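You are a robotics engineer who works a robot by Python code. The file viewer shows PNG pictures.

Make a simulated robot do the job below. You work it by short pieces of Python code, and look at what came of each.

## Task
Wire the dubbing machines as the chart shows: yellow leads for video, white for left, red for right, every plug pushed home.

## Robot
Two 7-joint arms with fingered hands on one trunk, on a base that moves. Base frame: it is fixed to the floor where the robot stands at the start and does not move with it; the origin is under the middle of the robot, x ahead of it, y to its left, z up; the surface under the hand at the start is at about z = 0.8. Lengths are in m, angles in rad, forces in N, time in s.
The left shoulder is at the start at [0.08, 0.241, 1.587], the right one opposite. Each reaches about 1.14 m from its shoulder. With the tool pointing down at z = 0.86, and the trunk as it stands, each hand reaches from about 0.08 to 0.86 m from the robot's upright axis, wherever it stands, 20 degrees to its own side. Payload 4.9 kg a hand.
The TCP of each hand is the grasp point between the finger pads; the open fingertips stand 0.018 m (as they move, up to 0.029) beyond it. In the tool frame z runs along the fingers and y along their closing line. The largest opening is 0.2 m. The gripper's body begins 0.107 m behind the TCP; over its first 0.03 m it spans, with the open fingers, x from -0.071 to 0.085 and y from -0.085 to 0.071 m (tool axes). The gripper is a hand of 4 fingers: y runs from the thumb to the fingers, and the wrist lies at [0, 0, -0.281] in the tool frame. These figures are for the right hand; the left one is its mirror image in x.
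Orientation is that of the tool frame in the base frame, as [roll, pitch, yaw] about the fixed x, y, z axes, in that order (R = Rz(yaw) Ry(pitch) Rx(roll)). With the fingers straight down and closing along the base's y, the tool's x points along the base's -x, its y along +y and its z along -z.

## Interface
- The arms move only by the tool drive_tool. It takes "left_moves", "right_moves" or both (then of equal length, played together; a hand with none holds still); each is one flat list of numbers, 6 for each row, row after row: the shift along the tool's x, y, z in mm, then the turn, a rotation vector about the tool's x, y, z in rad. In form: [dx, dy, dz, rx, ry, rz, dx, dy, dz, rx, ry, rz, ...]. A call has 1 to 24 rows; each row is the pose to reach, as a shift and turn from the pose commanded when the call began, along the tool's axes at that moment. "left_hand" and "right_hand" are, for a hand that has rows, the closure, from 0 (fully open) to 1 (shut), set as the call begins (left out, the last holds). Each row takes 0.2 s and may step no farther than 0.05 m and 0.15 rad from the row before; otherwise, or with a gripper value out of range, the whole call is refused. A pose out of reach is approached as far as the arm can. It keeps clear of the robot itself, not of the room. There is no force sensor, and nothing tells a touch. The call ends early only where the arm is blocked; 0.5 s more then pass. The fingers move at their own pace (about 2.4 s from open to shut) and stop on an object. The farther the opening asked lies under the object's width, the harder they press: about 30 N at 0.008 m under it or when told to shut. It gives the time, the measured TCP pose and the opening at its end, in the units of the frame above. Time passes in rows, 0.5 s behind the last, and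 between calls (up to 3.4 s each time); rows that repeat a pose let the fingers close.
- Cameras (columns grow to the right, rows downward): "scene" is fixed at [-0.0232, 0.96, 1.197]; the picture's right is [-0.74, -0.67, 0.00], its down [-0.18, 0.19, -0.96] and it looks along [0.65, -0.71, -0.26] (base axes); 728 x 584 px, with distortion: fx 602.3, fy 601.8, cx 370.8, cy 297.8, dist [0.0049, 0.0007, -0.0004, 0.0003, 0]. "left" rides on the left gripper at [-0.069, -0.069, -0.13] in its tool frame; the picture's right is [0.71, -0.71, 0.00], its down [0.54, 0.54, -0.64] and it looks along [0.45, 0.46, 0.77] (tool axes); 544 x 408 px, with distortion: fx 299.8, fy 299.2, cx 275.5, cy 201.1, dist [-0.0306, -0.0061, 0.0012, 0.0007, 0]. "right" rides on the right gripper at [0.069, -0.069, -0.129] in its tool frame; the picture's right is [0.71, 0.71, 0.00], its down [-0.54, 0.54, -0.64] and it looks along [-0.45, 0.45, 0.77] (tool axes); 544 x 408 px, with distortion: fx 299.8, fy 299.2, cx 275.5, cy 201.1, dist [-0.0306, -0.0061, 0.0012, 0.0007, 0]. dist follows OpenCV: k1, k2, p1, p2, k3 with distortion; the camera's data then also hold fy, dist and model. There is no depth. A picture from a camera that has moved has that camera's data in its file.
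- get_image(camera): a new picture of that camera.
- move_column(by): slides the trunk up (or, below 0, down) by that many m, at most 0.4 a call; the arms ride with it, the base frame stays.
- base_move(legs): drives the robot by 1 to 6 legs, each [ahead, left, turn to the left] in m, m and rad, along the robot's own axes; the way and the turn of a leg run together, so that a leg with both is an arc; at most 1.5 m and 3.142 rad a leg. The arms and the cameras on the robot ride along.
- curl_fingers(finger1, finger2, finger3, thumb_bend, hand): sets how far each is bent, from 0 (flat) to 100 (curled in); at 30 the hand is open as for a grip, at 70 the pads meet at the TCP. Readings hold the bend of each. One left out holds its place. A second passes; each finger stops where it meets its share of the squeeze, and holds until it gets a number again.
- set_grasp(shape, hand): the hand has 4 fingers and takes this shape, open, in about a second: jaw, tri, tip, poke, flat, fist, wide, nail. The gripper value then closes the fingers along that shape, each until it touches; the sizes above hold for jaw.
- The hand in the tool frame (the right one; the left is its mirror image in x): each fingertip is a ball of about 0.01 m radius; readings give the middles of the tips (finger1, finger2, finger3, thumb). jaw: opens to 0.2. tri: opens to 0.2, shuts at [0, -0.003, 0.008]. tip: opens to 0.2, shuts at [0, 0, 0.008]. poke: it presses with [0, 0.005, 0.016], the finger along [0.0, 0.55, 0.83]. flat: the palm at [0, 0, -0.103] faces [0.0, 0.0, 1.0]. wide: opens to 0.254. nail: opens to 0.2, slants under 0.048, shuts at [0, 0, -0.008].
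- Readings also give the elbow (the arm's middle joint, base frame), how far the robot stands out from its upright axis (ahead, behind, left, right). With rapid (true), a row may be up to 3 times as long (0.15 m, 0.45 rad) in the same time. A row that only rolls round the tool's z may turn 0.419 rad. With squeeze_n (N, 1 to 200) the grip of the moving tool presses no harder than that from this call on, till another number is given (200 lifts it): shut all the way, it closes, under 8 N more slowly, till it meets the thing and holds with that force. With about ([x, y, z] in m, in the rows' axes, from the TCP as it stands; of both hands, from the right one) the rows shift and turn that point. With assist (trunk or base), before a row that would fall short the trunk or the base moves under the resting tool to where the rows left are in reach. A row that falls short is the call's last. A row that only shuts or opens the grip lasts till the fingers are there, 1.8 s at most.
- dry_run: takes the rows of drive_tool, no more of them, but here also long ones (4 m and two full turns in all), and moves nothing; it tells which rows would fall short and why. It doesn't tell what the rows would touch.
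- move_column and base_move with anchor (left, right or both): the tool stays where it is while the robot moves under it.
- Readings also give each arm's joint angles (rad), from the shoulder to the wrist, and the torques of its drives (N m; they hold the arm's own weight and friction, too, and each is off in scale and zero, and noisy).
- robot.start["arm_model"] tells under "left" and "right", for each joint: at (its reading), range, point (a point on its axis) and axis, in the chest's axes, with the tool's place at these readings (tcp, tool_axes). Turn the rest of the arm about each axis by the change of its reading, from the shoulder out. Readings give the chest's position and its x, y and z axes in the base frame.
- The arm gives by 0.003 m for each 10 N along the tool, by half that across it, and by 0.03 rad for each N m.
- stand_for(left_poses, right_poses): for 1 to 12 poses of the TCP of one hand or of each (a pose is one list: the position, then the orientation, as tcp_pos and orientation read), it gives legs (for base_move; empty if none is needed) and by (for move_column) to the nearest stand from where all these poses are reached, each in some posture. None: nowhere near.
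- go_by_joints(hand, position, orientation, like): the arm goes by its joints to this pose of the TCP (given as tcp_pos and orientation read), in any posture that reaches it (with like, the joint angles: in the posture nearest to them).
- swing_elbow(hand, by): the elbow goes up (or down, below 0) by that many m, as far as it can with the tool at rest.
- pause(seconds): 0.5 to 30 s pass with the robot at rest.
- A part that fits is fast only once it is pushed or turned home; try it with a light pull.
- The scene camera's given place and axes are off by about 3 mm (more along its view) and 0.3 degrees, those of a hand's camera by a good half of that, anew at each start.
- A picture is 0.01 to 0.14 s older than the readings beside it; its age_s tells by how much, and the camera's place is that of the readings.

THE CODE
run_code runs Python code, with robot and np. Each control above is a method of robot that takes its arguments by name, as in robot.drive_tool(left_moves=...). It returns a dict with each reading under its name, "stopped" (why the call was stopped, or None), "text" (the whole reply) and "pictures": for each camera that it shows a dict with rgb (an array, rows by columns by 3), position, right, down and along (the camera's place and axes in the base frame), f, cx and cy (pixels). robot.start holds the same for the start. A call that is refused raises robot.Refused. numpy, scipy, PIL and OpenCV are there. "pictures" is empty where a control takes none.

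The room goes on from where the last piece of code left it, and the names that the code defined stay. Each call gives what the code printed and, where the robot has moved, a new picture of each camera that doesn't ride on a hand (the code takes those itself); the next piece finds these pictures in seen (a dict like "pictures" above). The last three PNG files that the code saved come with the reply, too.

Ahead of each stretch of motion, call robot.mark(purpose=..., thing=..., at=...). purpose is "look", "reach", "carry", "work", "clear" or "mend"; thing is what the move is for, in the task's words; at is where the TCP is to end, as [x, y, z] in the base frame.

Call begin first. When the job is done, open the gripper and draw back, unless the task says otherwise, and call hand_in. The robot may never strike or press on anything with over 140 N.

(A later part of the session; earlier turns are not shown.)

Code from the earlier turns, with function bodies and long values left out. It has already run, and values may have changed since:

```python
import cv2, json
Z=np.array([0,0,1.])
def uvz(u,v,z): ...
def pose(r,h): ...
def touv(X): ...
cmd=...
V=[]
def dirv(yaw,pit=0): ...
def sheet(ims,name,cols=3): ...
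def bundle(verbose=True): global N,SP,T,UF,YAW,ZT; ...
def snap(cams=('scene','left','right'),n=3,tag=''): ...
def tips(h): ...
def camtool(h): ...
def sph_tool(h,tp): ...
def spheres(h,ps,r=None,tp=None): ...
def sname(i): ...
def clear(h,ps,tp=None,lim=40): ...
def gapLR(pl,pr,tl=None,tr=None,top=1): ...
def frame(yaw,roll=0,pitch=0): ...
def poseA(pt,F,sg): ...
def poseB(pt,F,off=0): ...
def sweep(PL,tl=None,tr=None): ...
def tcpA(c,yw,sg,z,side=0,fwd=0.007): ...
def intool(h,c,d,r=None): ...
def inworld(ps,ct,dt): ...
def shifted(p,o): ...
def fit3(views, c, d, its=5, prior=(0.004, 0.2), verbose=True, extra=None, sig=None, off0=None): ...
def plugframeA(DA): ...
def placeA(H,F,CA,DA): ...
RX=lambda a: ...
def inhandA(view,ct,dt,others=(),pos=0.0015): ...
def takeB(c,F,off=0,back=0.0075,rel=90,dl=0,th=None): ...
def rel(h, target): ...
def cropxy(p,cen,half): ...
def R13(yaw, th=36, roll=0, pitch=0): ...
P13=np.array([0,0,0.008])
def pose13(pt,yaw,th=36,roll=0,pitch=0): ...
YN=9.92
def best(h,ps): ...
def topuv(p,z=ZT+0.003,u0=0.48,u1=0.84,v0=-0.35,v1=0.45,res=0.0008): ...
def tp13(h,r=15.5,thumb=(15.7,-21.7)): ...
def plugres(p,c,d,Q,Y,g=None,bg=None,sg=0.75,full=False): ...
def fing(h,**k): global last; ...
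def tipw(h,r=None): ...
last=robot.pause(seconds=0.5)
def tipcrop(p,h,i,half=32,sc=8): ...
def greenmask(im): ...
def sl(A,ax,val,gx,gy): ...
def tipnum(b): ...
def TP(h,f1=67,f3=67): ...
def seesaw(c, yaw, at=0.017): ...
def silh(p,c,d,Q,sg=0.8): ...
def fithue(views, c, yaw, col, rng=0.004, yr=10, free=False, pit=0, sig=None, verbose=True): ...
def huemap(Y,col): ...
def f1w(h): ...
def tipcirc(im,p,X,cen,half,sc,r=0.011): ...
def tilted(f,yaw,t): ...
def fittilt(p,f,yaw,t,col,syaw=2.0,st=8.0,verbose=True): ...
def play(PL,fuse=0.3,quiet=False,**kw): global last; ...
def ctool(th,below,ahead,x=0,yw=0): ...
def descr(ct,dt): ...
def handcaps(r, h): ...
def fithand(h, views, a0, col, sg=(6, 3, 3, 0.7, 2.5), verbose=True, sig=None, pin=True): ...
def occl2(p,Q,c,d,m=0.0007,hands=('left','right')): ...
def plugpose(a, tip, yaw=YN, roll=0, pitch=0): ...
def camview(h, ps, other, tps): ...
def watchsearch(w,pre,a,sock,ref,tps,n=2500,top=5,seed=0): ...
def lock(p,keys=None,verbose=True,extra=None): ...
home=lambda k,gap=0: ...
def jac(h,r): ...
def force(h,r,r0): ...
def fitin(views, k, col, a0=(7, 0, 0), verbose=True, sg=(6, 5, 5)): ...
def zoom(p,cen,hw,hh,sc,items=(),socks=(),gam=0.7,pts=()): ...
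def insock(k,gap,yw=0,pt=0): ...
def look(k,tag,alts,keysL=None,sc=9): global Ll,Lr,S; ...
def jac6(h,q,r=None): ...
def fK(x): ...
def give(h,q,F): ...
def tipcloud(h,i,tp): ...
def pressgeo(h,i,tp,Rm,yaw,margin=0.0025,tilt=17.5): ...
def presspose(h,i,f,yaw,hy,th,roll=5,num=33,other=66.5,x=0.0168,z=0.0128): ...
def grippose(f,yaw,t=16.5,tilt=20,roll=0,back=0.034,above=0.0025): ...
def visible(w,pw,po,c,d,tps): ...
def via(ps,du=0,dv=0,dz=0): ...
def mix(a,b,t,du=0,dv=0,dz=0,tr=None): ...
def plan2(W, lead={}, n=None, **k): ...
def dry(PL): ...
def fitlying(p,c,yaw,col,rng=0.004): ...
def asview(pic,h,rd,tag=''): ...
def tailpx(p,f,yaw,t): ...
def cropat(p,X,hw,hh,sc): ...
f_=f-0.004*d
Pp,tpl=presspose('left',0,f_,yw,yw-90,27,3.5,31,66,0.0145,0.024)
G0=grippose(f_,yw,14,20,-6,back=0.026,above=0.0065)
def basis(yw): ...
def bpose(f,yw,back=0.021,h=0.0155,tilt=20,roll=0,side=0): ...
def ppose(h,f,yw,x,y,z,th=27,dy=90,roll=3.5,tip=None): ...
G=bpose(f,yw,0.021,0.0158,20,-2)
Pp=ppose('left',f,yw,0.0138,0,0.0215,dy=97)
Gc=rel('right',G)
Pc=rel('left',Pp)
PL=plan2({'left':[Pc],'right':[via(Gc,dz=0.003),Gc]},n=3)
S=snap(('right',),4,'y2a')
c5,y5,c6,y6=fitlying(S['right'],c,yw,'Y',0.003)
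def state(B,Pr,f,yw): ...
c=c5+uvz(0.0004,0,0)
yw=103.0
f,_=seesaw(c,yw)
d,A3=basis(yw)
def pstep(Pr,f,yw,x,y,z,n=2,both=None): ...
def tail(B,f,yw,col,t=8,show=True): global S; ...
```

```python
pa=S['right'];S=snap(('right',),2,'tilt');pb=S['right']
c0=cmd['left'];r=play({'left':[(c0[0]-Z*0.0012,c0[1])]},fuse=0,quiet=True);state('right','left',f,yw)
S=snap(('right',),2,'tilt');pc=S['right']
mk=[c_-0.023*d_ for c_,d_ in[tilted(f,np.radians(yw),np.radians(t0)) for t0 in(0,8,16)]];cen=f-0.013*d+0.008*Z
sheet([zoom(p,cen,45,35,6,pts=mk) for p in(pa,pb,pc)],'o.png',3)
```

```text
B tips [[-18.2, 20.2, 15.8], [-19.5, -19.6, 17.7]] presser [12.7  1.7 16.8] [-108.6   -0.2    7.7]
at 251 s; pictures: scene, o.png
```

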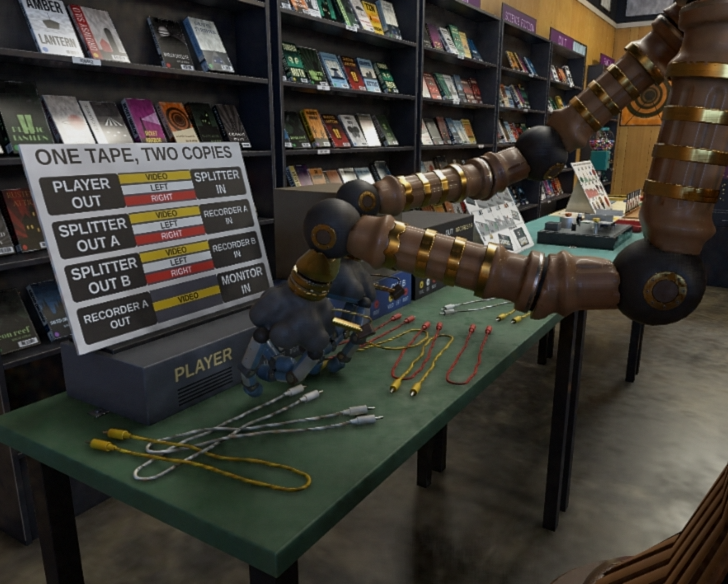

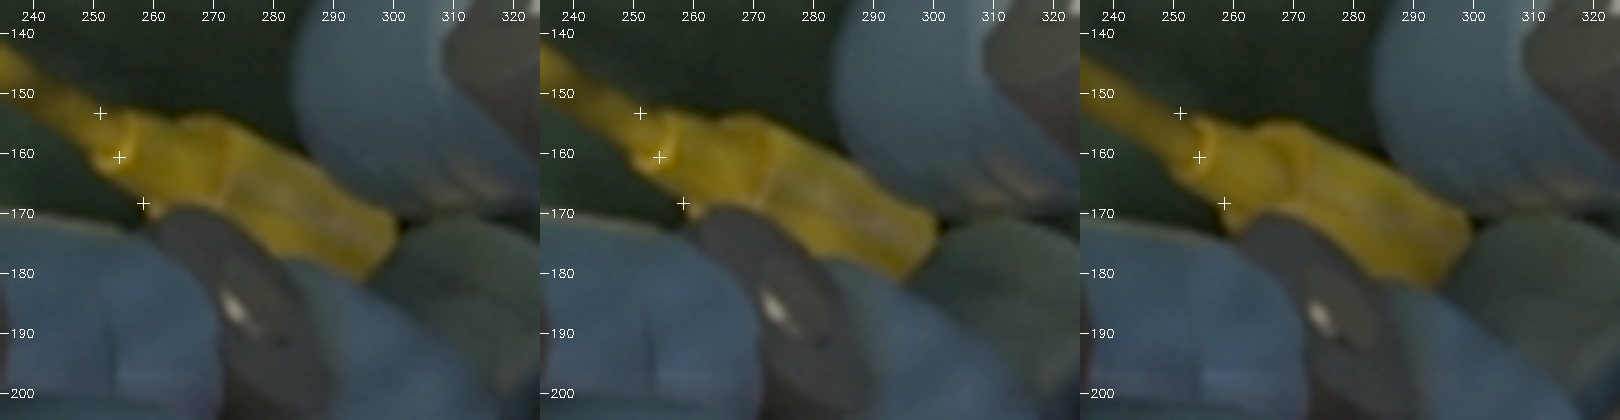

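```python
c0=cmd['left'];c1=cmd['right'];r0=last
r=play({'left':[(c0[0]-Z*0.0013,c0[1])],'right':[(c1[0]-Z*0.0013-0.002*d,c1[1])]},fuse=0,quiet=True);state('right','left',f,yw);tips('right');tips('left')
S=snap(('right',),2,'tilt');pd_=S['right']
sheet([zoom(p,cen,55,45,7,pts=mk) for p in(pc,pd_)],'o.png',3)
print(force('left',last,r0))
```

```text
B tips [[-21.7, 19.2, 14.6], [-23.0, -20.5, 16.5]] presser [16.   1.5 13.7] [-106.1   -0.4    7.5]
t 251.8 [66.0, 100.0, 66.0, 85.0] [[19.4, 0.1, 7.9], [0.6, -24.1, -59.1], [-20.4, -0.2, 7.5], [0.5, 14.9, -14.7]]
t 251.8 [31.0, 100.0, 66.0, 82.0] [[-106.1, -0.4, 7.5], [0.1, -23.8, -57.1], [20.1, 0.4, 8.8], [0.4, 14.5, -11.1]]
(array([ 1.9,  0.8, -2.7]), array([-0.12, -0.81, -0.09,  0.19, -0.05,  0.01,  0.02]))
at 252 s; pictures: scene, o.png
```

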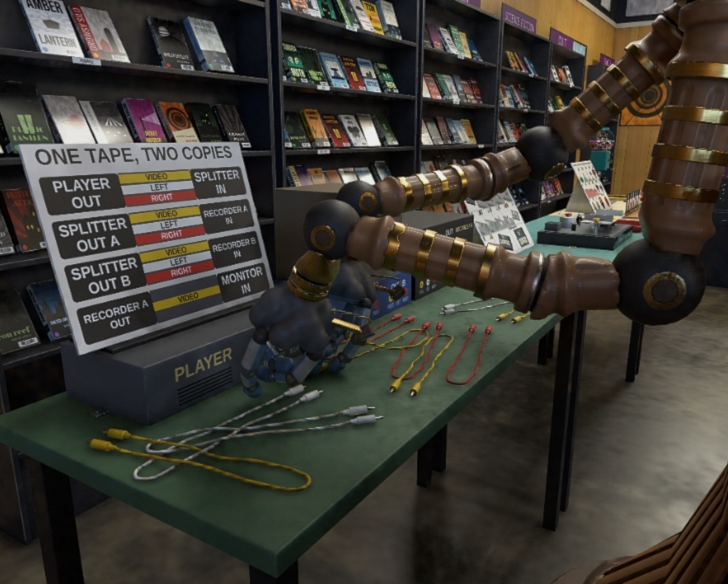

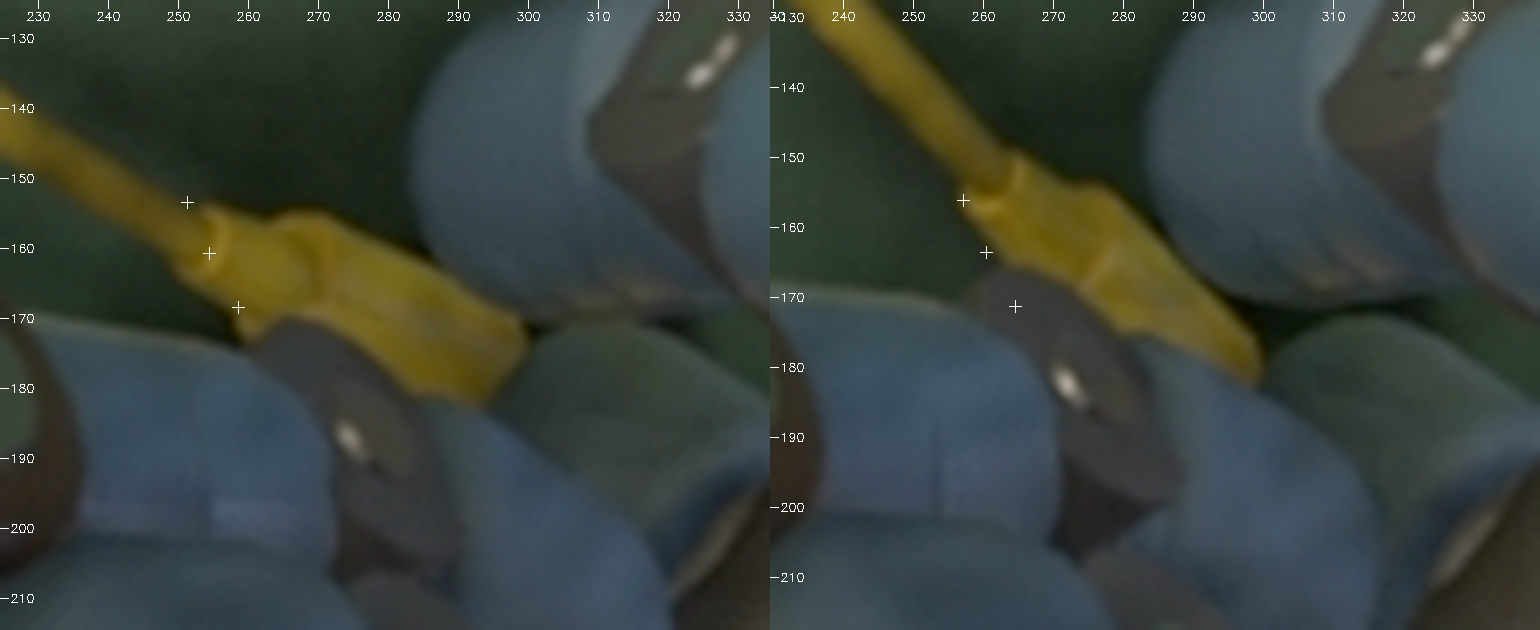

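```python
for i in (84,87,90,93,96,99,102,105,107,110,114,118,121,124,127,130,133,136,139,142,145,148,152,155,158,161,164,168,171,176,180,183,186):
    rd=V[i]['read'];print(i,V[i]['tag'],'t%.0f'%rd['clock'],'L',rd['left_shape'],rd.get('left_bend'),rd['left_width'],np.round(np.array(rd['left_fingertips'])[[1,3]][:,1:]*1e3,1).tolist(),'z%.1f'%((rd['left_tcp_pos'][2]-ZT)*1e3),np.round(rd['left_orientation'],1),'R',rd['right_bend'],'z%.0f'%((rd['right_tcp_pos'][2]-ZT)*1e3))
def findv(tag,cam,lo): return next(p for p in V[lo:] if p['cam']==cam)
ims=[]
for i in (96,99,102,110,114,118,121,127,136):
    p=findv('', 'left', i);im=np.ascontiguousarray(cv2.resize(p['rgb'][90:290,160:400],None,fx=2.2,fy=2.2,interpolation=cv2.INTER_CUBIC));cv2.putText(im,'%d %s'%(p['id'],p['tag']),(10,30),0,0.9,(255,255,255),2);ims.append(im)
sheet(ims,'o.png',3)
```

```text
84 nail52 t104 L nail [0.0, 64.0, 0.0, 54.0] 0.0522 [[34.5, -5.8], [-36.0, -3.4]] z86.6 [3.1 0.  1.7] R [100.0, 64.0, 75.0, 65.0] z177
87 nail24 t105 L nail [0.0, 72.0, 0.0, 60.0] 0.0237 [[19.6, -10.4], [-20.2, -9.4]] z48.2 [3.1 0.  1.7] R [100.0, 64.0, 75.0, 65.0] z176
90 down t106 L nail [0.0, 66.0, 0.0, 56.0] 0.044 [[31.4, -7.4], [-31.8, -7.9]] z7.7 [ 3.1 -0.   1.7] R [100.0, 64.0, 75.0, 65.0] z177
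93 shut t109 L nail [0.0, 74.0, 11.0, 64.0] 0.0102 [[14.2, -10.1], [-12.7, -9.1]] z4.1 [3.1 0.  1.7] R [100.0, 64.0, 75.0, 65.0] z177
96 lift t110 L nail [16.0, 73.0, 16.0, 64.0] 0.0086 [[15.3, -9.4], [-9.9, -8.5]] z32.8 [3.1 0.  1.7] R [100.0, 64.0, 75.0, 65.0] z177
99 meet t115 L nail [22.0, 75.0, 22.0, 85.0] 0.0001 [[10.1, -7.5], [-6.8, -7.6]] z93.9 [ 2.5  0.1 -0.1] R [100.0, 64.0, 75.0, 65.0] z125
102 meet t115 L nail [22.0, 75.0, 22.0, 85.0] 0.0001 [[10.1, -7.5], [-6.8, -7.6]] z93.9 [ 2.5  0.1 -0.1] R [100.0, 64.0, 75.0, 65.0] z125
105 hover t130 L nail [0.0, 71.0, 0.0, 60.0] 0.0258 [[21.8, -7.8], [-23.3, -8.3]] z60.0 [-3.1  0.   1.8] R [100.0, 64.0, 75.0, 65.0] z155
107 down t131 L nail [0.0, 71.0, 0.0, 60.0] 0.0256 [[21.8, -7.8], [-20.9, -7.8]] z2.7 [-3.1  0.   1.8] R [100.0, 64.0, 75.0, 65.0] z155
110 lift t134 L nail [25.0, 74.0, 26.0, 63.0] 0.0092 [[12.2, -8.5], [-11.8, -9.7]] z50.4 [-3.1  0.   1.8] R [100.0, 64.0, 75.0, 65.0] z155
114 spread t138 L fingers [20.0, 74.0, 19.0, 63.0] 0.1103 [[12.2, -8.5], [-11.8, -9.7]] z50.5 [-3.1  0.   1.8] R [100.0, 64.0, 75.0, 65.0] z155
118 lift t143 L nail [25.0, 75.0, 17.0, 63.0] 0.011 [[13.3, -10.3], [-13.3, -9.7]] z49.0 [3.1 0.  1.8] R [100.0, 64.0, 75.0, 65.0] z155
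121 meet t148 L fingers [18.0, 75.0, 17.0, 63.0] 0.1133 [[12.1, -9.9], [-13.3, -9.7]] z89.7 [ 2.5 -0.   0.1] R [100.0, 64.0, 75.0, 65.0] z122
124 round t150 L fingers [18.0, 75.0, 17.0, 63.0] 0.1133 [[12.1, -9.9], [-13.3, -9.7]] z89.6 [ 2.5 -0.   0.1] R [100.0, 64.0, 75.0, 65.0] z95
127 both t152 L fingers [18.0, 74.0, 17.0, 63.0] 0.1133 [[13.3, -9.6], [-12.0, -10.1]] z89.2 [ 2.5 -0.   0.1] R [100.0, 64.0, 75.0, 73.0] z95
130 both t155 L fingers [13.0, 74.0, 17.0, 63.0] 0.1208 [[12.4, -10.3], [-12.0, -10.1]] z88.6 [ 2.5 -0.   0.1] R [100.0, 67.0, 75.0, 66.0] z95
133 both t157 L fingers [13.0, 74.0, 17.0, 63.0] 0.1208 [[13.7, -9.4], [-11.3, -10.6]] z89.7 [ 2.5 -0.   0.1] R [100.0, 66.0, 75.0, 80.0] z95
136 taken t160 L nail [0.0, 72.0, 0.0, 61.0] 0.0178 [[19.1, -7.7], [-18.8, -7.8]] z130.4 [ 2.5 -0.   0.1] R [100.0, 72.0, 75.0, 69.0] z96
139 loose t160 L nail [0.0, 72.0, 0.0, 61.0] 0.0178 [[19.1, -7.7], [-18.8, -7.8]] z130.4 [ 2.5 -0.   0.1] R [100.0, 72.0, 75.0, 69.0] z96
142  t160 L nail [0.0, 72.0, 0.0, 61.0] 0.0178 [[19.1, -7.7], [-18.8, -7.8]] z130.4 [ 2.5 -0.   0.1] R [100.0, 72.0, 75.0, 69.0] z96
145 laid t164 L nail [0.0, 72.0, 0.0, 61.0] 0.0178 [[19.1, -7.7], [-18.8, -7.8]] z111.7 [ 2.5  0.  -0. ] R [100.0, 63.0, 75.0, 53.0] z21
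148 b13 t178 L nail [0.0, 72.0, 0.0, 61.0] 0.0178 [[19.1, -7.7], [-18.8, -7.8]] z111.0 [ 2.5  0.  -0. ] R [62.0, 100.0, 60.0, 82.0] z62
152 shut t180 L nail [0.0, 72.0, 0.0, 61.0] 0.0178 [[19.1, -7.7], [-18.8, -7.8]] z110.5 [ 2.5  0.  -0. ] R [65.0, 100.0, 67.0, 83.0] z20
155 shut t181 L nail [0.0, 72.0, 0.0, 61.0] 0.0178 [[19.1, -7.7], [-18.8, -7.8]] z110.5 [ 2.5  0.  -0. ] R [65.0, 100.0, 68.0, 84.0] z20
158 shut t182 L nail [0.0, 72.0, 0.0, 61.0] 0.0178 [[19.1, -7.7], [-18.8, -7.8]] z110.6 [ 2.5  0.  -0. ] R [66.0, 100.0, 71.0, 83.0] z21
161 lift t183 L nail [0.0, 72.0, 0.0, 61.0] 0.0178 [[19.1, -7.7], [-18.8, -7.8]] z110.4 [ 2.5  0.  -0. ] R [67.0, 100.0, 70.0, 83.0] z46
164 hover t184 L nail [0.0, 72.0, 0.0, 61.0] 0.0178 [[19.1, -7.7], [-18.8, -7.8]] z110.4 [ 2.5  0.  -0. ] R [64.0, 100.0, 64.0, 82.0] z46
168 shut t187 L nail [0.0, 72.0, 0.0, 61.0] 0.0178 [[19.1, -7.7], [-18.8, -7.8]] z110.5 [ 2.5  0.  -0. ] R [68.0, 100.0, 68.0, 83.0] z23
171 lift t188 L nail [0.0, 72.0, 0.0, 61.0] 0.0178 [[19.1, -7.7], [-18.8, -7.8]] z110.3 [ 2.5  0.  -0. ] R [70.0, 100.0, 70.0, 84.0] z40
176 hover t189 L nail [0.0, 72.0, 0.0, 61.0] 0.0178 [[19.1, -7.7], [-18.8, -7.8]] z110.4 [ 2.5  0.  -0. ] R [66.0, 100.0, 66.0, 85.0] z40
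180 shut t191 L nail [0.0, 72.0, 0.0, 61.0] 0.0178 [[19.1, -7.7], [-18.8, -7.8]] z110.5 [ 2.5  0.  -0. ] R [68.0, 100.0, 68.0, 83.0] z20
183 lift t192 L nail [0.0, 72.0, 0.0, 61.0] 0.0178 [[19.1, -7.7], [-18.8, -7.8]] z110.3 [ 2.5  0.  -0. ] R [70.0, 100.0, 70.0, 84.0] z39
186 turned t201 L fingers [35.0, 100.0, 59.0, 52.0] 0.0967 [[-26.0, -57.2], [-54.6, 9.2]] z110.5 [ 2.5  0.  -0. ] R [69.0, 100.0, 67.0, 83.0] z22
at 252 s; pictures: o.png
```

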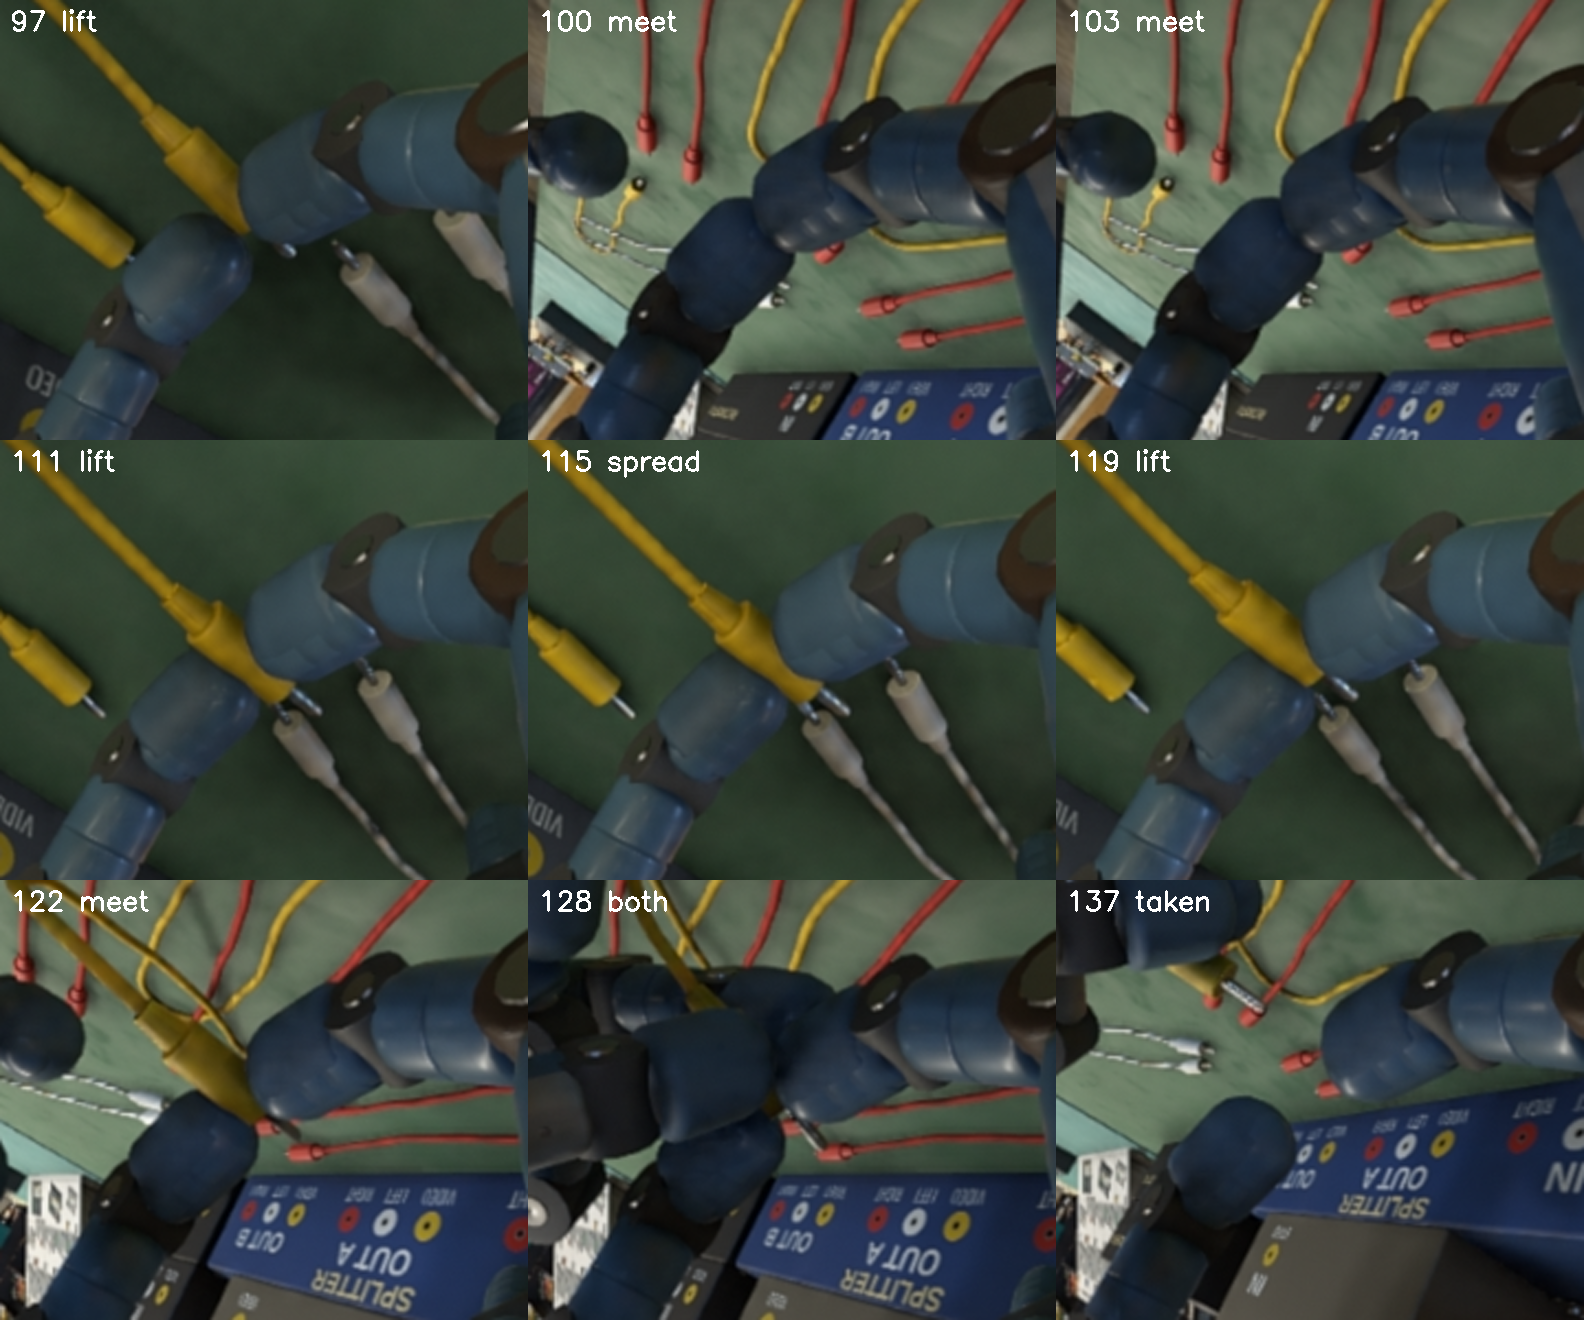

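```python
yw=90;d,A3=basis(yw);f=f+uvz(0.005,-0.002,0)
tip0=np.array([-0.146,0,-0.013])
Pp=ppose('left',f,yw,0.012,0,0.036,th=15,dy=85,roll=10,tip=tip0)
tp0=TP('left',0,66);tp31=TP('left',31,66)
G0=bpose(f,yw,0.024,0.020,18,-4)
PL=plan2({'left':[via(cmd['left'],dz=0.012,dv=0.004),Pp],'right':[via(cmd['right'],dz=0.004),rel('right',G0)]})
print(len(PL['left']),sweep(PL,tp31,None),clear('left',Pp,tp0),gapLR(Pp,G0,tp0,None,2),best('left',Pp))
X=Pp[0]+np.array(tp0)@Pp[1].T;print([touv(x) for x in X]);X=Pp[0]+np.array(tp31)@Pp[1].T;print(touv(X[0]))
print([touv(np.r_[x,ZT]) for x in([0.661,0.380],[0.627,0.378])])
```

```text
4 ((11.1, 'f1.13', 'th.14', 0), {('left', 'table'): (11.3, 'f1.14', 3), ('right', 'player'): (6.6, 'f3.4', 0), ('right', 'table'): (4.5, 'f1.14', 3), ('left', 'player'): (22.3, 'f2.4', 3)}) {'player': (22.3, 'f2.4'), 'table': (26.8, 'f1.14')} [(3.5, 'f1.14', 'th.14'), (14.0, 'f1.8', 'f2.4')] err 0.0 q [ 0.19  0.17  0.09  1.68 -0.08 -1.54 -0.41] elbow [0.26 0.22 1.04]
[array([0.7472, 0.1838, 0.8346]), array([0.7243, 0.3236, 0.8967]), array([0.7669, 0.3497, 0.8435]), array([0.7735, 0.3243, 0.8688])]
[0.7562 0.2246 0.8213]
[array([0.7166, 0.2604, 0.7986]), array([0.6828, 0.2643, 0.7986])]
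at 252 s; pictures: none, as the robot has not moved
```

```python
Pp=ppose('left',f,yw,0.018,0,0.036,th=15,dy=85,roll=10,tip=tip0)
robot.mark(purpose='mend',thing='yellow lead plug for Player OUT',at=[float(x) for x in Pp[0]])
PL=plan2({'left':[via(cmd['left'],dz=0.012,dv=0.004),Pp],'right':[via(cmd['right'],dz=0.004),rel('right',G0)]})
r=play(PL);fing('left',finger1=0)
tipw('right');tipw('left')
S=snap(('right',),4,'y2a')
c5,y5,c6,y6=fitlying(S['right'],f-0.013*d+0.006*Z,86,'Y',0.007)
state('right','left',seesaw(c5,y5)[0],y5)
sheet([zoom(S['right'],c5,60,45,7,[(c5,dirv(np.radians(y5)))],pts=[f1w('left')]),zoom(S['right'],c5,60,45,7)],'o.png',2)
```

```text
left t 253.3 pinch uvz [0.7668 0.3355 0.8415] err mm [ 0.5 -0.5  1.5] rot mrad [-2.  7. -2.] q [ 1.14  0.3  -1.06  1.68  0.13 -1.54 -0.16]
right t 253.3 pinch uvz [0.7403 0.1487 0.818 ] err mm [ 0.5 -0.6 -0.2] rot mrad [0. 2. 5.] q [ 0.    0.75 -1.28  1.21  0.74 -1.17 -0.29]
left t 254.6 [0.0, 100.0, 66.0, 82.0] [[-139.7, 0.1, -10.3], [0.1, -23.8, -57.1], [20.1, 0.4, 8.8], [0.4, 14.5, -11.1]]
  tips tool [[19.4, 0.1, 7.9], [-20.4, -0.2, 7.5]] heights 18.2 21.1 apart 39.8
  tips tool [[-139.7, 0.1, -10.3], [20.1, 0.4, 8.8]] heights 36.4 45.6 apart 160.9
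hue [0.7426 0.1612 0.8046] 89.7 fine [0.7428 0.1621 0.8046] 89.7 q 0.89 seen 0.70
B tips [[-26.8, 19.5, 18.2], [-26.7, -20.2, 21.1]] presser [21.4 -0.9 36.4] [-139.7    0.1  -10.3]
at 255 s; pictures: scene, o.png
```

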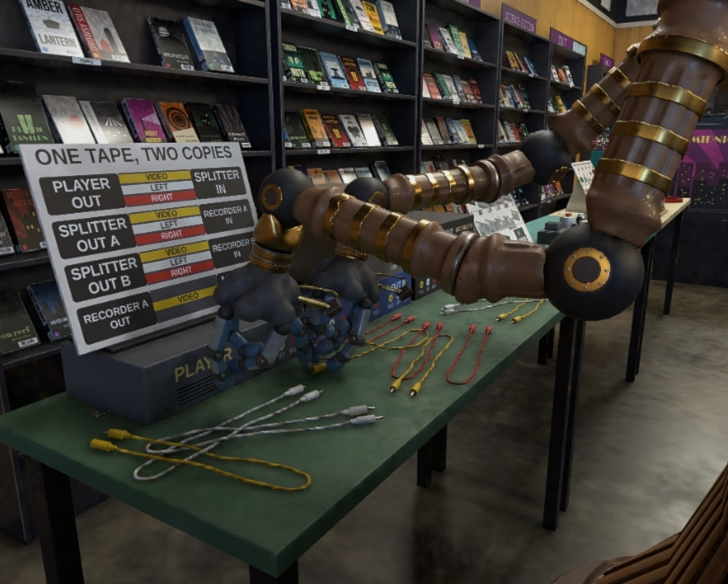

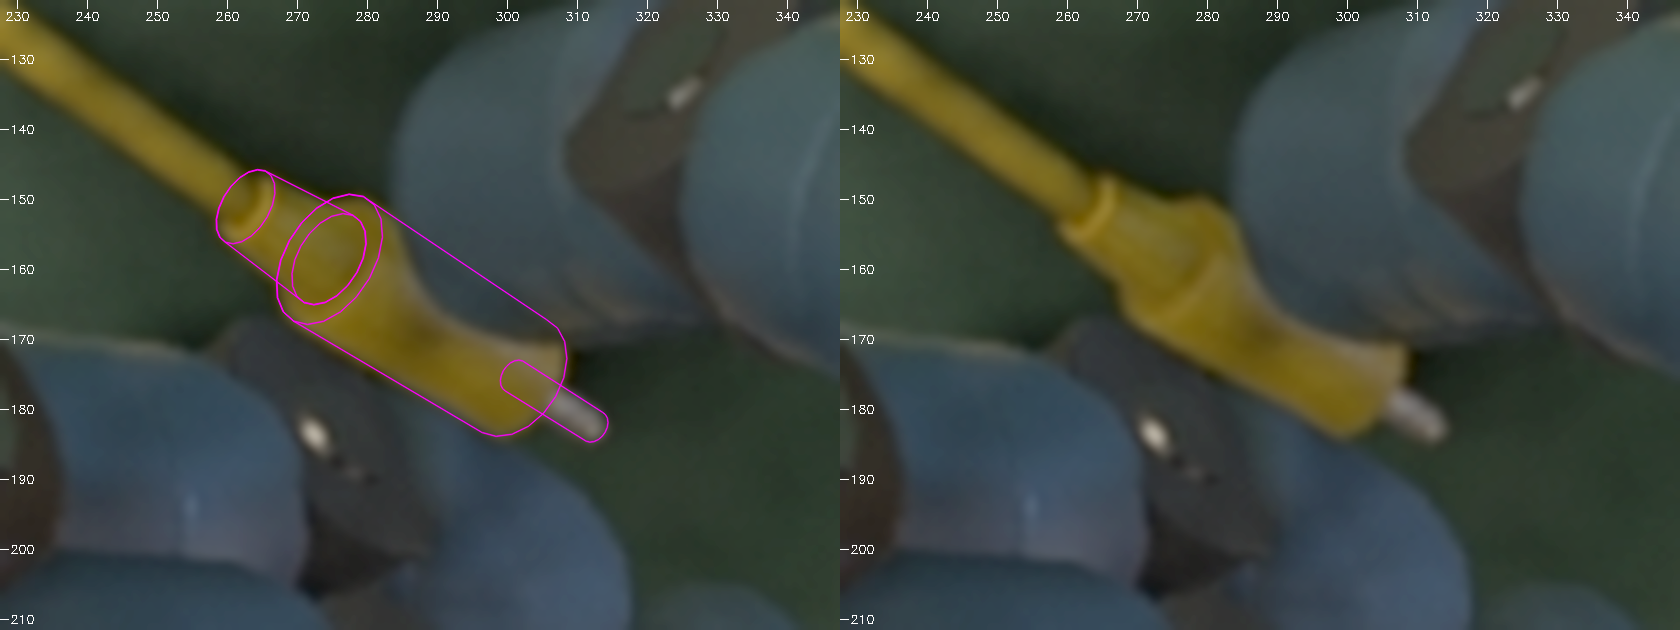

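```python
c=c5;yw=89.7;f,_=seesaw(c,yw);d,A3=basis(yw)
G=bpose(f,yw,0.0205,0.0155,18,-1.5);Gc=rel('right',G)
c0=cmd['left'];t0=f1w('left')
def at(x,y,z): return (c0[0]+f+np.array([x,y,z])*1e-3@A3-t0,c0[1])
robot.mark(purpose='reach',thing='yellow lead plug for Player OUT',at=[float(x) for x in G[0]])
r=play({'left':[at(6,0,29),at(0.5,0,25),at(0.5,0,22),at(0.5,0,20)],'right':[mix(cmd['right'],Gc,0.6,dz=0.001),Gc,Gc,Gc]},fuse=0)
state('right','left',f,yw);pa=snap(('right',),2,'on')['right'];r0=last
r=play({'left':[at(3,0,19.8),at(5.5,0,19.5)]},fuse=0,quiet=True)
state('right','left',f,yw);pb=snap(('right',),2,'drag')['right']
mk=[c_-0.023*d_ for c_,d_ in[tilted(f,np.radians(yw),np.radians(t0_)) for t0_ in(0,8,16)]];cen=f-0.013*d+0.008*Z
sheet([zoom(p,cen,55,45,7,pts=mk) for p in(pa,pb)],'o.png',3)
```

```text
left t 255.9 pinch uvz [0.7625 0.317  0.8249] err mm [0.7 1.5 0.8] rot mrad [-13.  -0.   3.] q [ 1.14  0.26 -1.07  1.68  0.11 -1.52 -0.16]
right t 255.9 pinch uvz [0.7402 0.1563 0.8131] err mm [-0.9  1.1 -1.2] rot mrad [-0.  2.  2.] q [-0.03  0.76 -1.25  1.15  0.79 -1.16 -0.31]
B tips [[-19.1, 21.0, 14.1], [-19.6, -18.8, 15.4]] presser [ 2.4 -0.6 21.3] [-139.7    0.1  -10.3]
B tips [[-19.2, 20.7, 14.0], [-19.6, -19.1, 15.3]] presser [ 0.7 -1.4 22.4] [-144.2    2.   -13. ]
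at 257 s; pictures: scene, o.png
```

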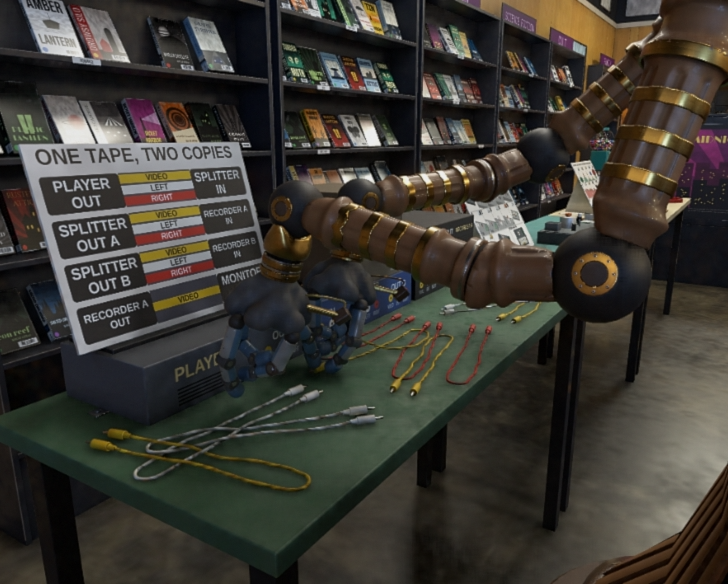

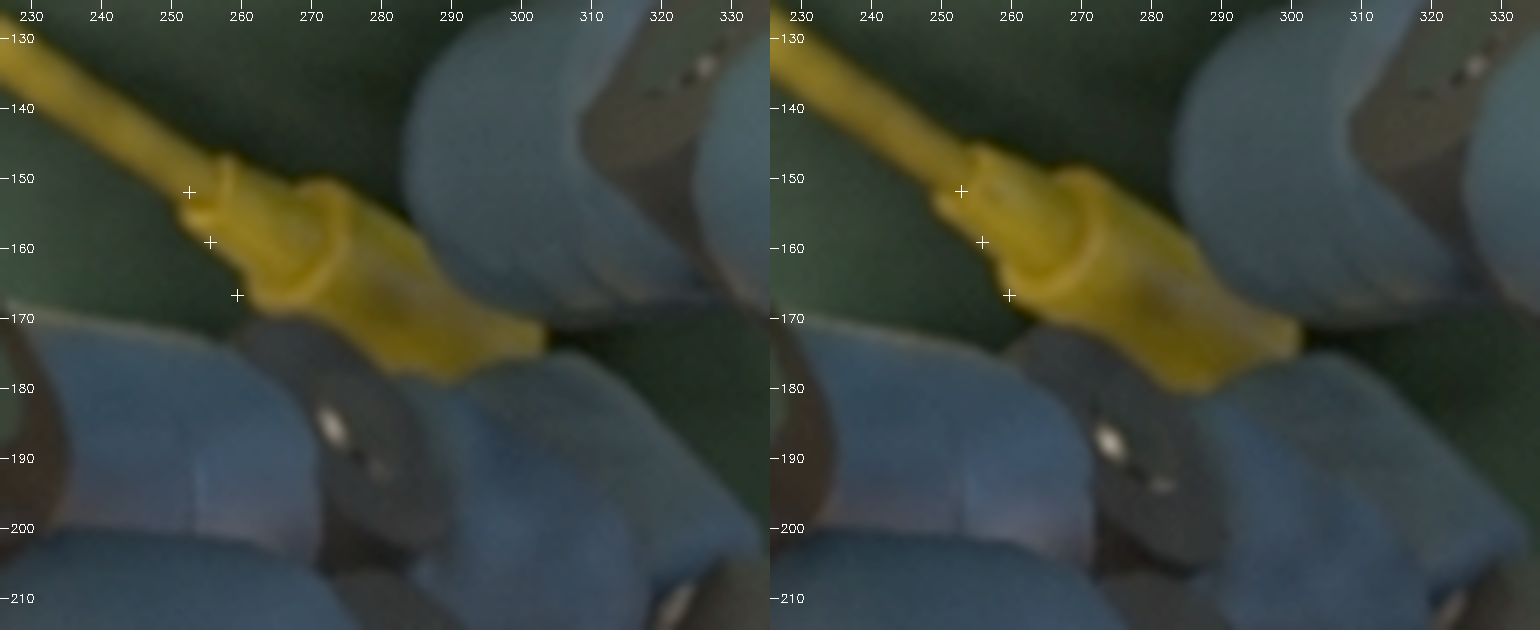

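```python
r=play({'left':[at(8,0,19),at(10.5,0,18.6)]},fuse=0,quiet=True)
state('right','left',f,yw);pc=snap(('right',),2,'drag')['right']
sheet([zoom(p,cen,55,45,7,pts=mk) for p in(pb,pc)],'o.png',3)
```

```text
B tips [[-19.0, 20.7, 13.8], [-19.5, -19.1, 15.1]] presser [ 8.9 -0.  17.2] [-141.9    0.6  -11. ]
at 261 s; pictures: scene, o.png
```

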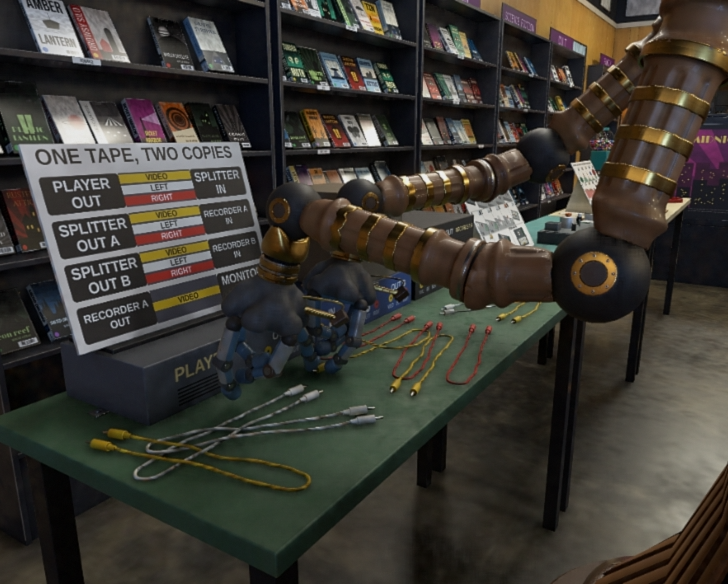

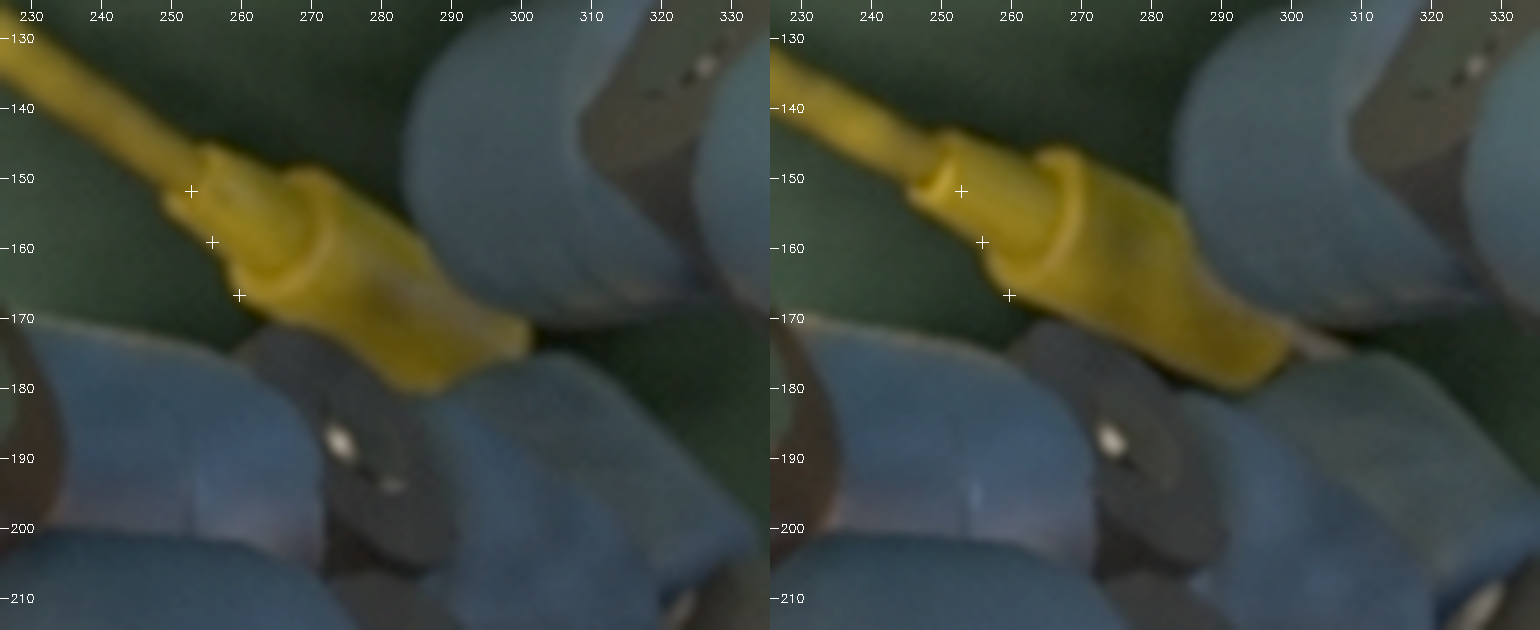

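```python
print(robot.start['arm_model']['left']['range'],robot.start['arm_model']['right']['range'])
for i in(107,110,118,121,127): print(i,np.round(np.array(V[i]['read']['left_fingertips'])*1e3,1).tolist())
```

```text
[[-1.8675, 1.8675], [-1.15192, 2.16421], [-2.56563, 2.56563], [0.03491, 2.56563], [-2.86234, 2.86234], [-2.00713, 2.00713], [-3.00197, 3.00197]] [[-1.8675, 1.8675], [-1.15192, 2.16421], [-2.56563, 2.56563], [0.03491, 2.56563], [-2.86234, 2.86234], [-2.00713, 2.00713], [-3.00197, 3.00197]]
107 [[-145.8, -0.8, -12.9], [-0.1, 21.8, -7.8], [146.3, 0.4, -13.5], [0.0, -20.9, -7.8]]
110 [[-117.0, 0.4, 6.1], [0.8, 12.2, -8.5], [114.9, -0.3, 5.7], [0.0, -11.8, -9.7]]
118 [[-115.7, 0.1, 6.0], [0.0, 13.3, -10.3], [125.7, -0.7, 1.9], [0.1, -13.3, -9.7]]
121 [[-126.6, -0.9, -1.3], [0.0, 12.1, -9.9], [125.7, -0.7, 1.9], [0.1, -13.3, -9.7]]
127 [[-126.6, -0.9, -1.3], [0.6, 13.3, -9.6], [125.7, -0.7, 1.9], [-1.0, -12.0, -10.1]]
at 261 s; pictures: none, as the robot has not moved
```

```python
import linecache
TN=[[-0.135,0,-0.004],[0,0.0125,-0.009],[0.135,0,-0.004],[0,-0.0125,-0.009]]
TNO=[[-0.146,0,-0.013],[0,0.022,-0.008],[0.146,0,-0.013],[0,-0.022,-0.008]]
def Bgrip(c,F,back=0.0215,relr=90,th=36,off=0,dl=0):
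    Rm=F@RX(relr)@R13(dl,th);return (c-back*F[:,0]-Rm@(P13+[0,0,off]),Rm)
H=uvz(0.635,0.12,0.89)
for sg in(1,-1):
  for al in(35,45):
    F=frame(YN,-al);a=poseA(H,F,sg)
    for rl in(80,90,100):
        b=Bgrip(H,F,relr=rl);print(sg,al,rl,gapLR(a,b,TN,TP('right',70,70),3),gapLR(a,b,TN,TP('right',66,66),1),clear('right',b,TP('right',66,66)))
    print('  A',clear('left',a,TN),best('left',a));print('  B',best('right',b))
S=snap(('right',),4,'y2a');c5,y5,c6,y6=fitlying(S['right'],c-0.002*d+0.002*A3[1],93,'Y',0.005)
for ro in(0,4,8):
    g=poseA(c5*[1,1,0]+Z*(ZT+0.004),frame(y5,-ro),1);print(ro,clear('left',g,TNO),best('left',g))
```

```text
1 35 80 [(-0.2, 'f2.12', 'th.14'), (2.2, 'th.14', 'f1.14'), (6.5, 'f2.14', 'f3.14')] [(-0.2, 'f2.12', 'th.14')] {}
1 35 90 [(0.8, 'f2.12', 'th.14'), (3.4, 'th.14', 'f1.14'), (5.5, 'th.14', 'f3.14')] [(0.8, 'f2.12', 'th.14')] {}
1 35 100 [(2.4, 'f2.13', 'th.14'), (4.3, 'th.14', 'f3.14'), (4.4, 'f2.14', 'f1.14')] [(2.4, 'f2.13', 'th.14')] {}
  A {'player': (35.0, 'f3.14')} err 0.2 q [ 0.29  0.06 -0.02  1.82  0.64 -1.99 -1.62] elbow [0.21 0.2  1.03]
  B err 0.1 q [-0.11 -0.26 -0.49  1.79  0.57 -0.44  0.56] elbow [ 0.16 -0.31  1.04]
1 45 80 [(-0.2, 'f2.12', 'th.14'), (2.2, 'th.14', 'f1.14'), (6.5, 'f2.14', 'f3.14')] [(-0.2, 'f2.12', 'th.14')] {}
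1 45 90 [(0.8, 'f2.12', 'th.14'), (3.4, 'th.14', 'f1.14'), (5.5, 'th.14', 'f3.14')] [(0.8, 'f2.12', 'th.14')] {}
1 45 100 [(2.4, 'f2.13', 'th.14'), (4.3, 'th.14', 'f3.14'), (4.4, 'f2.14', 'f1.14')] [(2.4, 'f2.13', 'th.14')] {}
  A {'player': (34.9, 'f3.14')} err 0.2 q [ 0.39  0.07 -0.04  1.73  0.81 -1.99 -1.66] elbow [0.22 0.21 1.03]
  B err 0.1 q [-0.07 -0.24 -0.57  1.85  0.21 -0.59  0.8 ] elbow [ 0.17 -0.3   1.03]
-1 35 80 [(-1.2, 'th.12', 'th.14'), (2.2, 'f2.14', 'f1.14'), (6.5, 'th.14', 'f3.14')] [(-1.2, 'th.12', 'th.14')] {}
-1 35 90 [(-0.2, 'th.12', 'th.14'), (3.4, 'f2.14', 'f1.14'), (5.5, 'f2.14', 'f3.14')] [(-0.2, 'th.12', 'th.14')] {}
-1 35 100 [(1.4, 'th.13', 'th.14'), (4.3, 'f2.14', 'f3.14'), (4.4, 'th.14', 'f1.14')] [(1.4, 'th.13', 'th.14')] {}
  A {'player': (35.0, 'f1.14')} err 0.4 q [ 0.29  0.06 -0.01  1.82  0.64 -1.99  1.52] elbow [0.21 0.2  1.03]
  B err 0.1 q [-0.11 -0.26 -0.49  1.79  0.57 -0.44  0.56] elbow [ 0.16 -0.31  1.04]
-1 45 80 [(-1.2, 'th.12', 'th.14'), (2.2, 'f2.14', 'f1.14'), (6.5, 'th.14', 'f3.14')] [(-1.2, 'th.12', 'th.14')] {}
-1 45 90 [(-0.2, 'th.12', 'th.14'), (3.4, 'f2.14', 'f1.14'), (5.5, 'f2.14', 'f3.14')] [(-0.2, 'th.12', 'th.14')] {}
-1 45 100 [(1.4, 'th.13', 'th.14'), (4.3, 'f2.14', 'f3.14'), (4.4, 'th.14', 'f1.14')] [(1.4, 'th.13', 'th.14')] {}
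  A {'player': (34.9, 'f1.14')} err 0.3 q [ 0.38  0.07 -0.03  1.73  0.81 -1.99  1.48] elbow [0.22 0.21 1.03]
  B err 0.1 q [-0.07 -0.24 -0.57  1.85  0.21 -0.59  0.8 ] elbow [ 0.17 -0.3   1.03]
hue [0.7436 0.159  0.8046] 82.3 fine [0.7455 0.1619 0.8046] 80.7 q 0.74 seen 0.61
0 {'player': (-8.7, 'f2.4'), 'table': (-5.8, 'f2.14')} err 0.0 q [ 0.05  0.25 -0.04  1.49  0.01 -1.74 -0.36] elbow [0.3  0.21 1.05]
4 {'player': (-5.5, 'f2.4'), 'table': (-7.4, 'th.14')} err 0.0 q [ 0.05  0.21 -0.02  1.54  0.03 -1.69 -0.37] elbow [0.28 0.2  1.05]
8 {'player': (-2.0, 'f2.4'), 'table': (-9.1, 'th.14')} err 0.0 q [ 0.05  0.16 -0.01  1.59  0.05 -1.63 -0.39] elbow [0.27 0.2  1.04]
at 261 s; pictures: none, as the robot has not moved
```

```python
for yw_,pt,al in((YN+25,10,45),(YN+20,15,50),(YN+30,10,55)):
  F=frame(yw_,-al,pt)
  for sg in(1,-1):
    a=poseA(H+0.002*F[:,0],F,sg)
    for rl,th in((100,38),(110,38),(110,42)):
        b=Bgrip(H,F,relr=rl,th=th);print(round(yw_),pt,al,sg,rl,th,gapLR(a,b,TN,TP('right',70,70),2),clear('right',b,TP('right',66,66),60))
    print('  A',clear('left',a,TN,60),best('left',a))
  print('  B',best('right',b))
sheet([zoom(S['right'],c5,60,45,7,[(c5,dirv(np.radians(y5)))],pts=[f1w('left')]),zoom(S['right'],c5,60,45,7)],'o.png',2)
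```

```text
35 10 45 1 100 38 [(5.1, 'f2.13', 'th.14'), (5.8, 'th.14', 'f3.14')] {'table': (44.2, 'f3.4')}
35 10 45 1 110 38 [(4.7, 'th.14', 'f3.14'), (4.8, 'f2.14', 'f1.14')] {'table': (32.6, 'f3.4')}
35 10 45 1 110 42 [(4.6, 'f2.14', 'f1.14'), (4.6, 'th.14', 'f3.14')] {'table': (31.0, 'f3.4')}
  A {'player': (55.1, 'f3.14'), 'table': (58.8, 'f1.14')} err 0.1 q [ 0.08 -0.2   0.25  1.99  0.81 -1.54 -1.46] elbow [0.11 0.17 1.03]
35 10 45 -1 100 38 [(4.1, 'th.13', 'th.14'), (5.8, 'f2.14', 'f3.14')] {'table': (44.2, 'f3.4')}
35 10 45 -1 110 38 [(4.7, 'f2.14', 'f3.14'), (4.8, 'th.14', 'f1.14')] {'table': (32.6, 'f3.4')}
35 10 45 -1 110 42 [(4.6, 'th.14', 'f1.14'), (4.6, 'f2.14', 'f3.14')] {'table': (31.0, 'f3.4')}
  A {'player': (55.1, 'f1.14'), 'table': (58.8, 'f3.14')} err 0.1 q [ 0.33 -0.19  0.04  1.99  0.78 -1.57  1.65] elbow [0.12 0.15 1.03]
  B err 0.1 q [-0.06 -0.18 -0.37  1.63  1.34 -0.75 -0.39] elbow [ 0.2  -0.3   1.03]
30 15 50 1 100 38 [(5.1, 'f2.13', 'th.14'), (5.8, 'th.14', 'f3.14')] {'table': (45.9, 'f3.4')}
30 15 50 1 110 38 [(4.7, 'th.14', 'f3.14'), (4.8, 'f2.14', 'f1.14')] {'table': (34.1, 'f3.4')}
30 15 50 1 110 42 [(4.6, 'f2.14', 'f1.14'), (4.6, 'th.14', 'f3.14')] {'table': (32.2, 'f3.4')}
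  A {'player': (59.1, 'f3.14'), 'table': (46.9, 'f1.14')} err 0.1 q [ 0.12 -0.19  0.26  1.93  0.93 -1.54 -1.65] elbow [0.11 0.17 1.03]
30 15 50 -1 100 38 [(4.1, 'th.13', 'th.14'), (5.8, 'f2.14', 'f3.14')] {'table': (45.9, 'f3.4')}
30 15 50 -1 110 38 [(4.7, 'f2.14', 'f3.14'), (4.8, 'th.14', 'f1.14')] {'table': (34.1, 'f3.4')}
30 15 50 -1 110 42 [(4.6, 'th.14', 'f1.14'), (4.6, 'f2.14', 'f3.14')] {'table': (32.2, 'f3.4')}
  A {'player': (59.1, 'f1.14'), 'table': (46.9, 'f3.14')} err 0.1 q [ 0.32 -0.18  0.09  1.93  0.9  -1.58  1.46] elbow [0.12 0.16 1.03]
  B err 0.2 q [-0.04 -0.24 -0.42  1.66  1.33 -0.58 -0.5 ] elbow [ 0.18 -0.3   1.03]
40 10 55 1 100 38 [(5.1, 'f2.13', 'th.14'), (5.8, 'th.14', 'f3.14')] {'table': (56.5, 'f3.4')}
40 10 55 1 110 38 [(4.7, 'th.14', 'f3.14'), (4.8, 'f2.14', 'f1.14')] {'table': (44.2, 'f3.4')}
40 10 55 1 110 42 [(4.6, 'f2.14', 'f1.14'), (4.6, 'th.14', 'f3.14')] {'table': (42.3, 'f3.4')}
  A {'table': (50.1, 'th.4')} err 0.1 q [ 0.13 -0.24  0.26  1.94  0.99 -1.44 -1.52] elbow [0.09 0.16 1.03]
40 10 55 -1 100 38 [(4.1, 'th.13', 'th.14'), (5.8, 'f2.14', 'f3.14')] {'table': (56.5, 'f3.4')}
40 10 55 -1 110 38 [(4.7, 'f2.14', 'f3.14'), (4.8, 'th.14', 'f1.14')] {'table': (44.2, 'f3.4')}
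40 10 55 -1 110 42 [(4.6, 'th.14', 'f1.14'), (4.6, 'f2.14', 'f3.14')] {'table': (42.3, 'f3.4')}
  A {'table': (50.1, 'f2.4')} err 0.1 q [ 0.37 -0.23  0.06  1.94  0.96 -1.49  1.58] elbow [0.1  0.14 1.03]
  B err 0.1 q [-0.14 -0.17 -0.3   1.7   1.12 -0.8  -0.29] elbow [ 0.21 -0.3   1.03]
at 261 s; pictures: o.png
```

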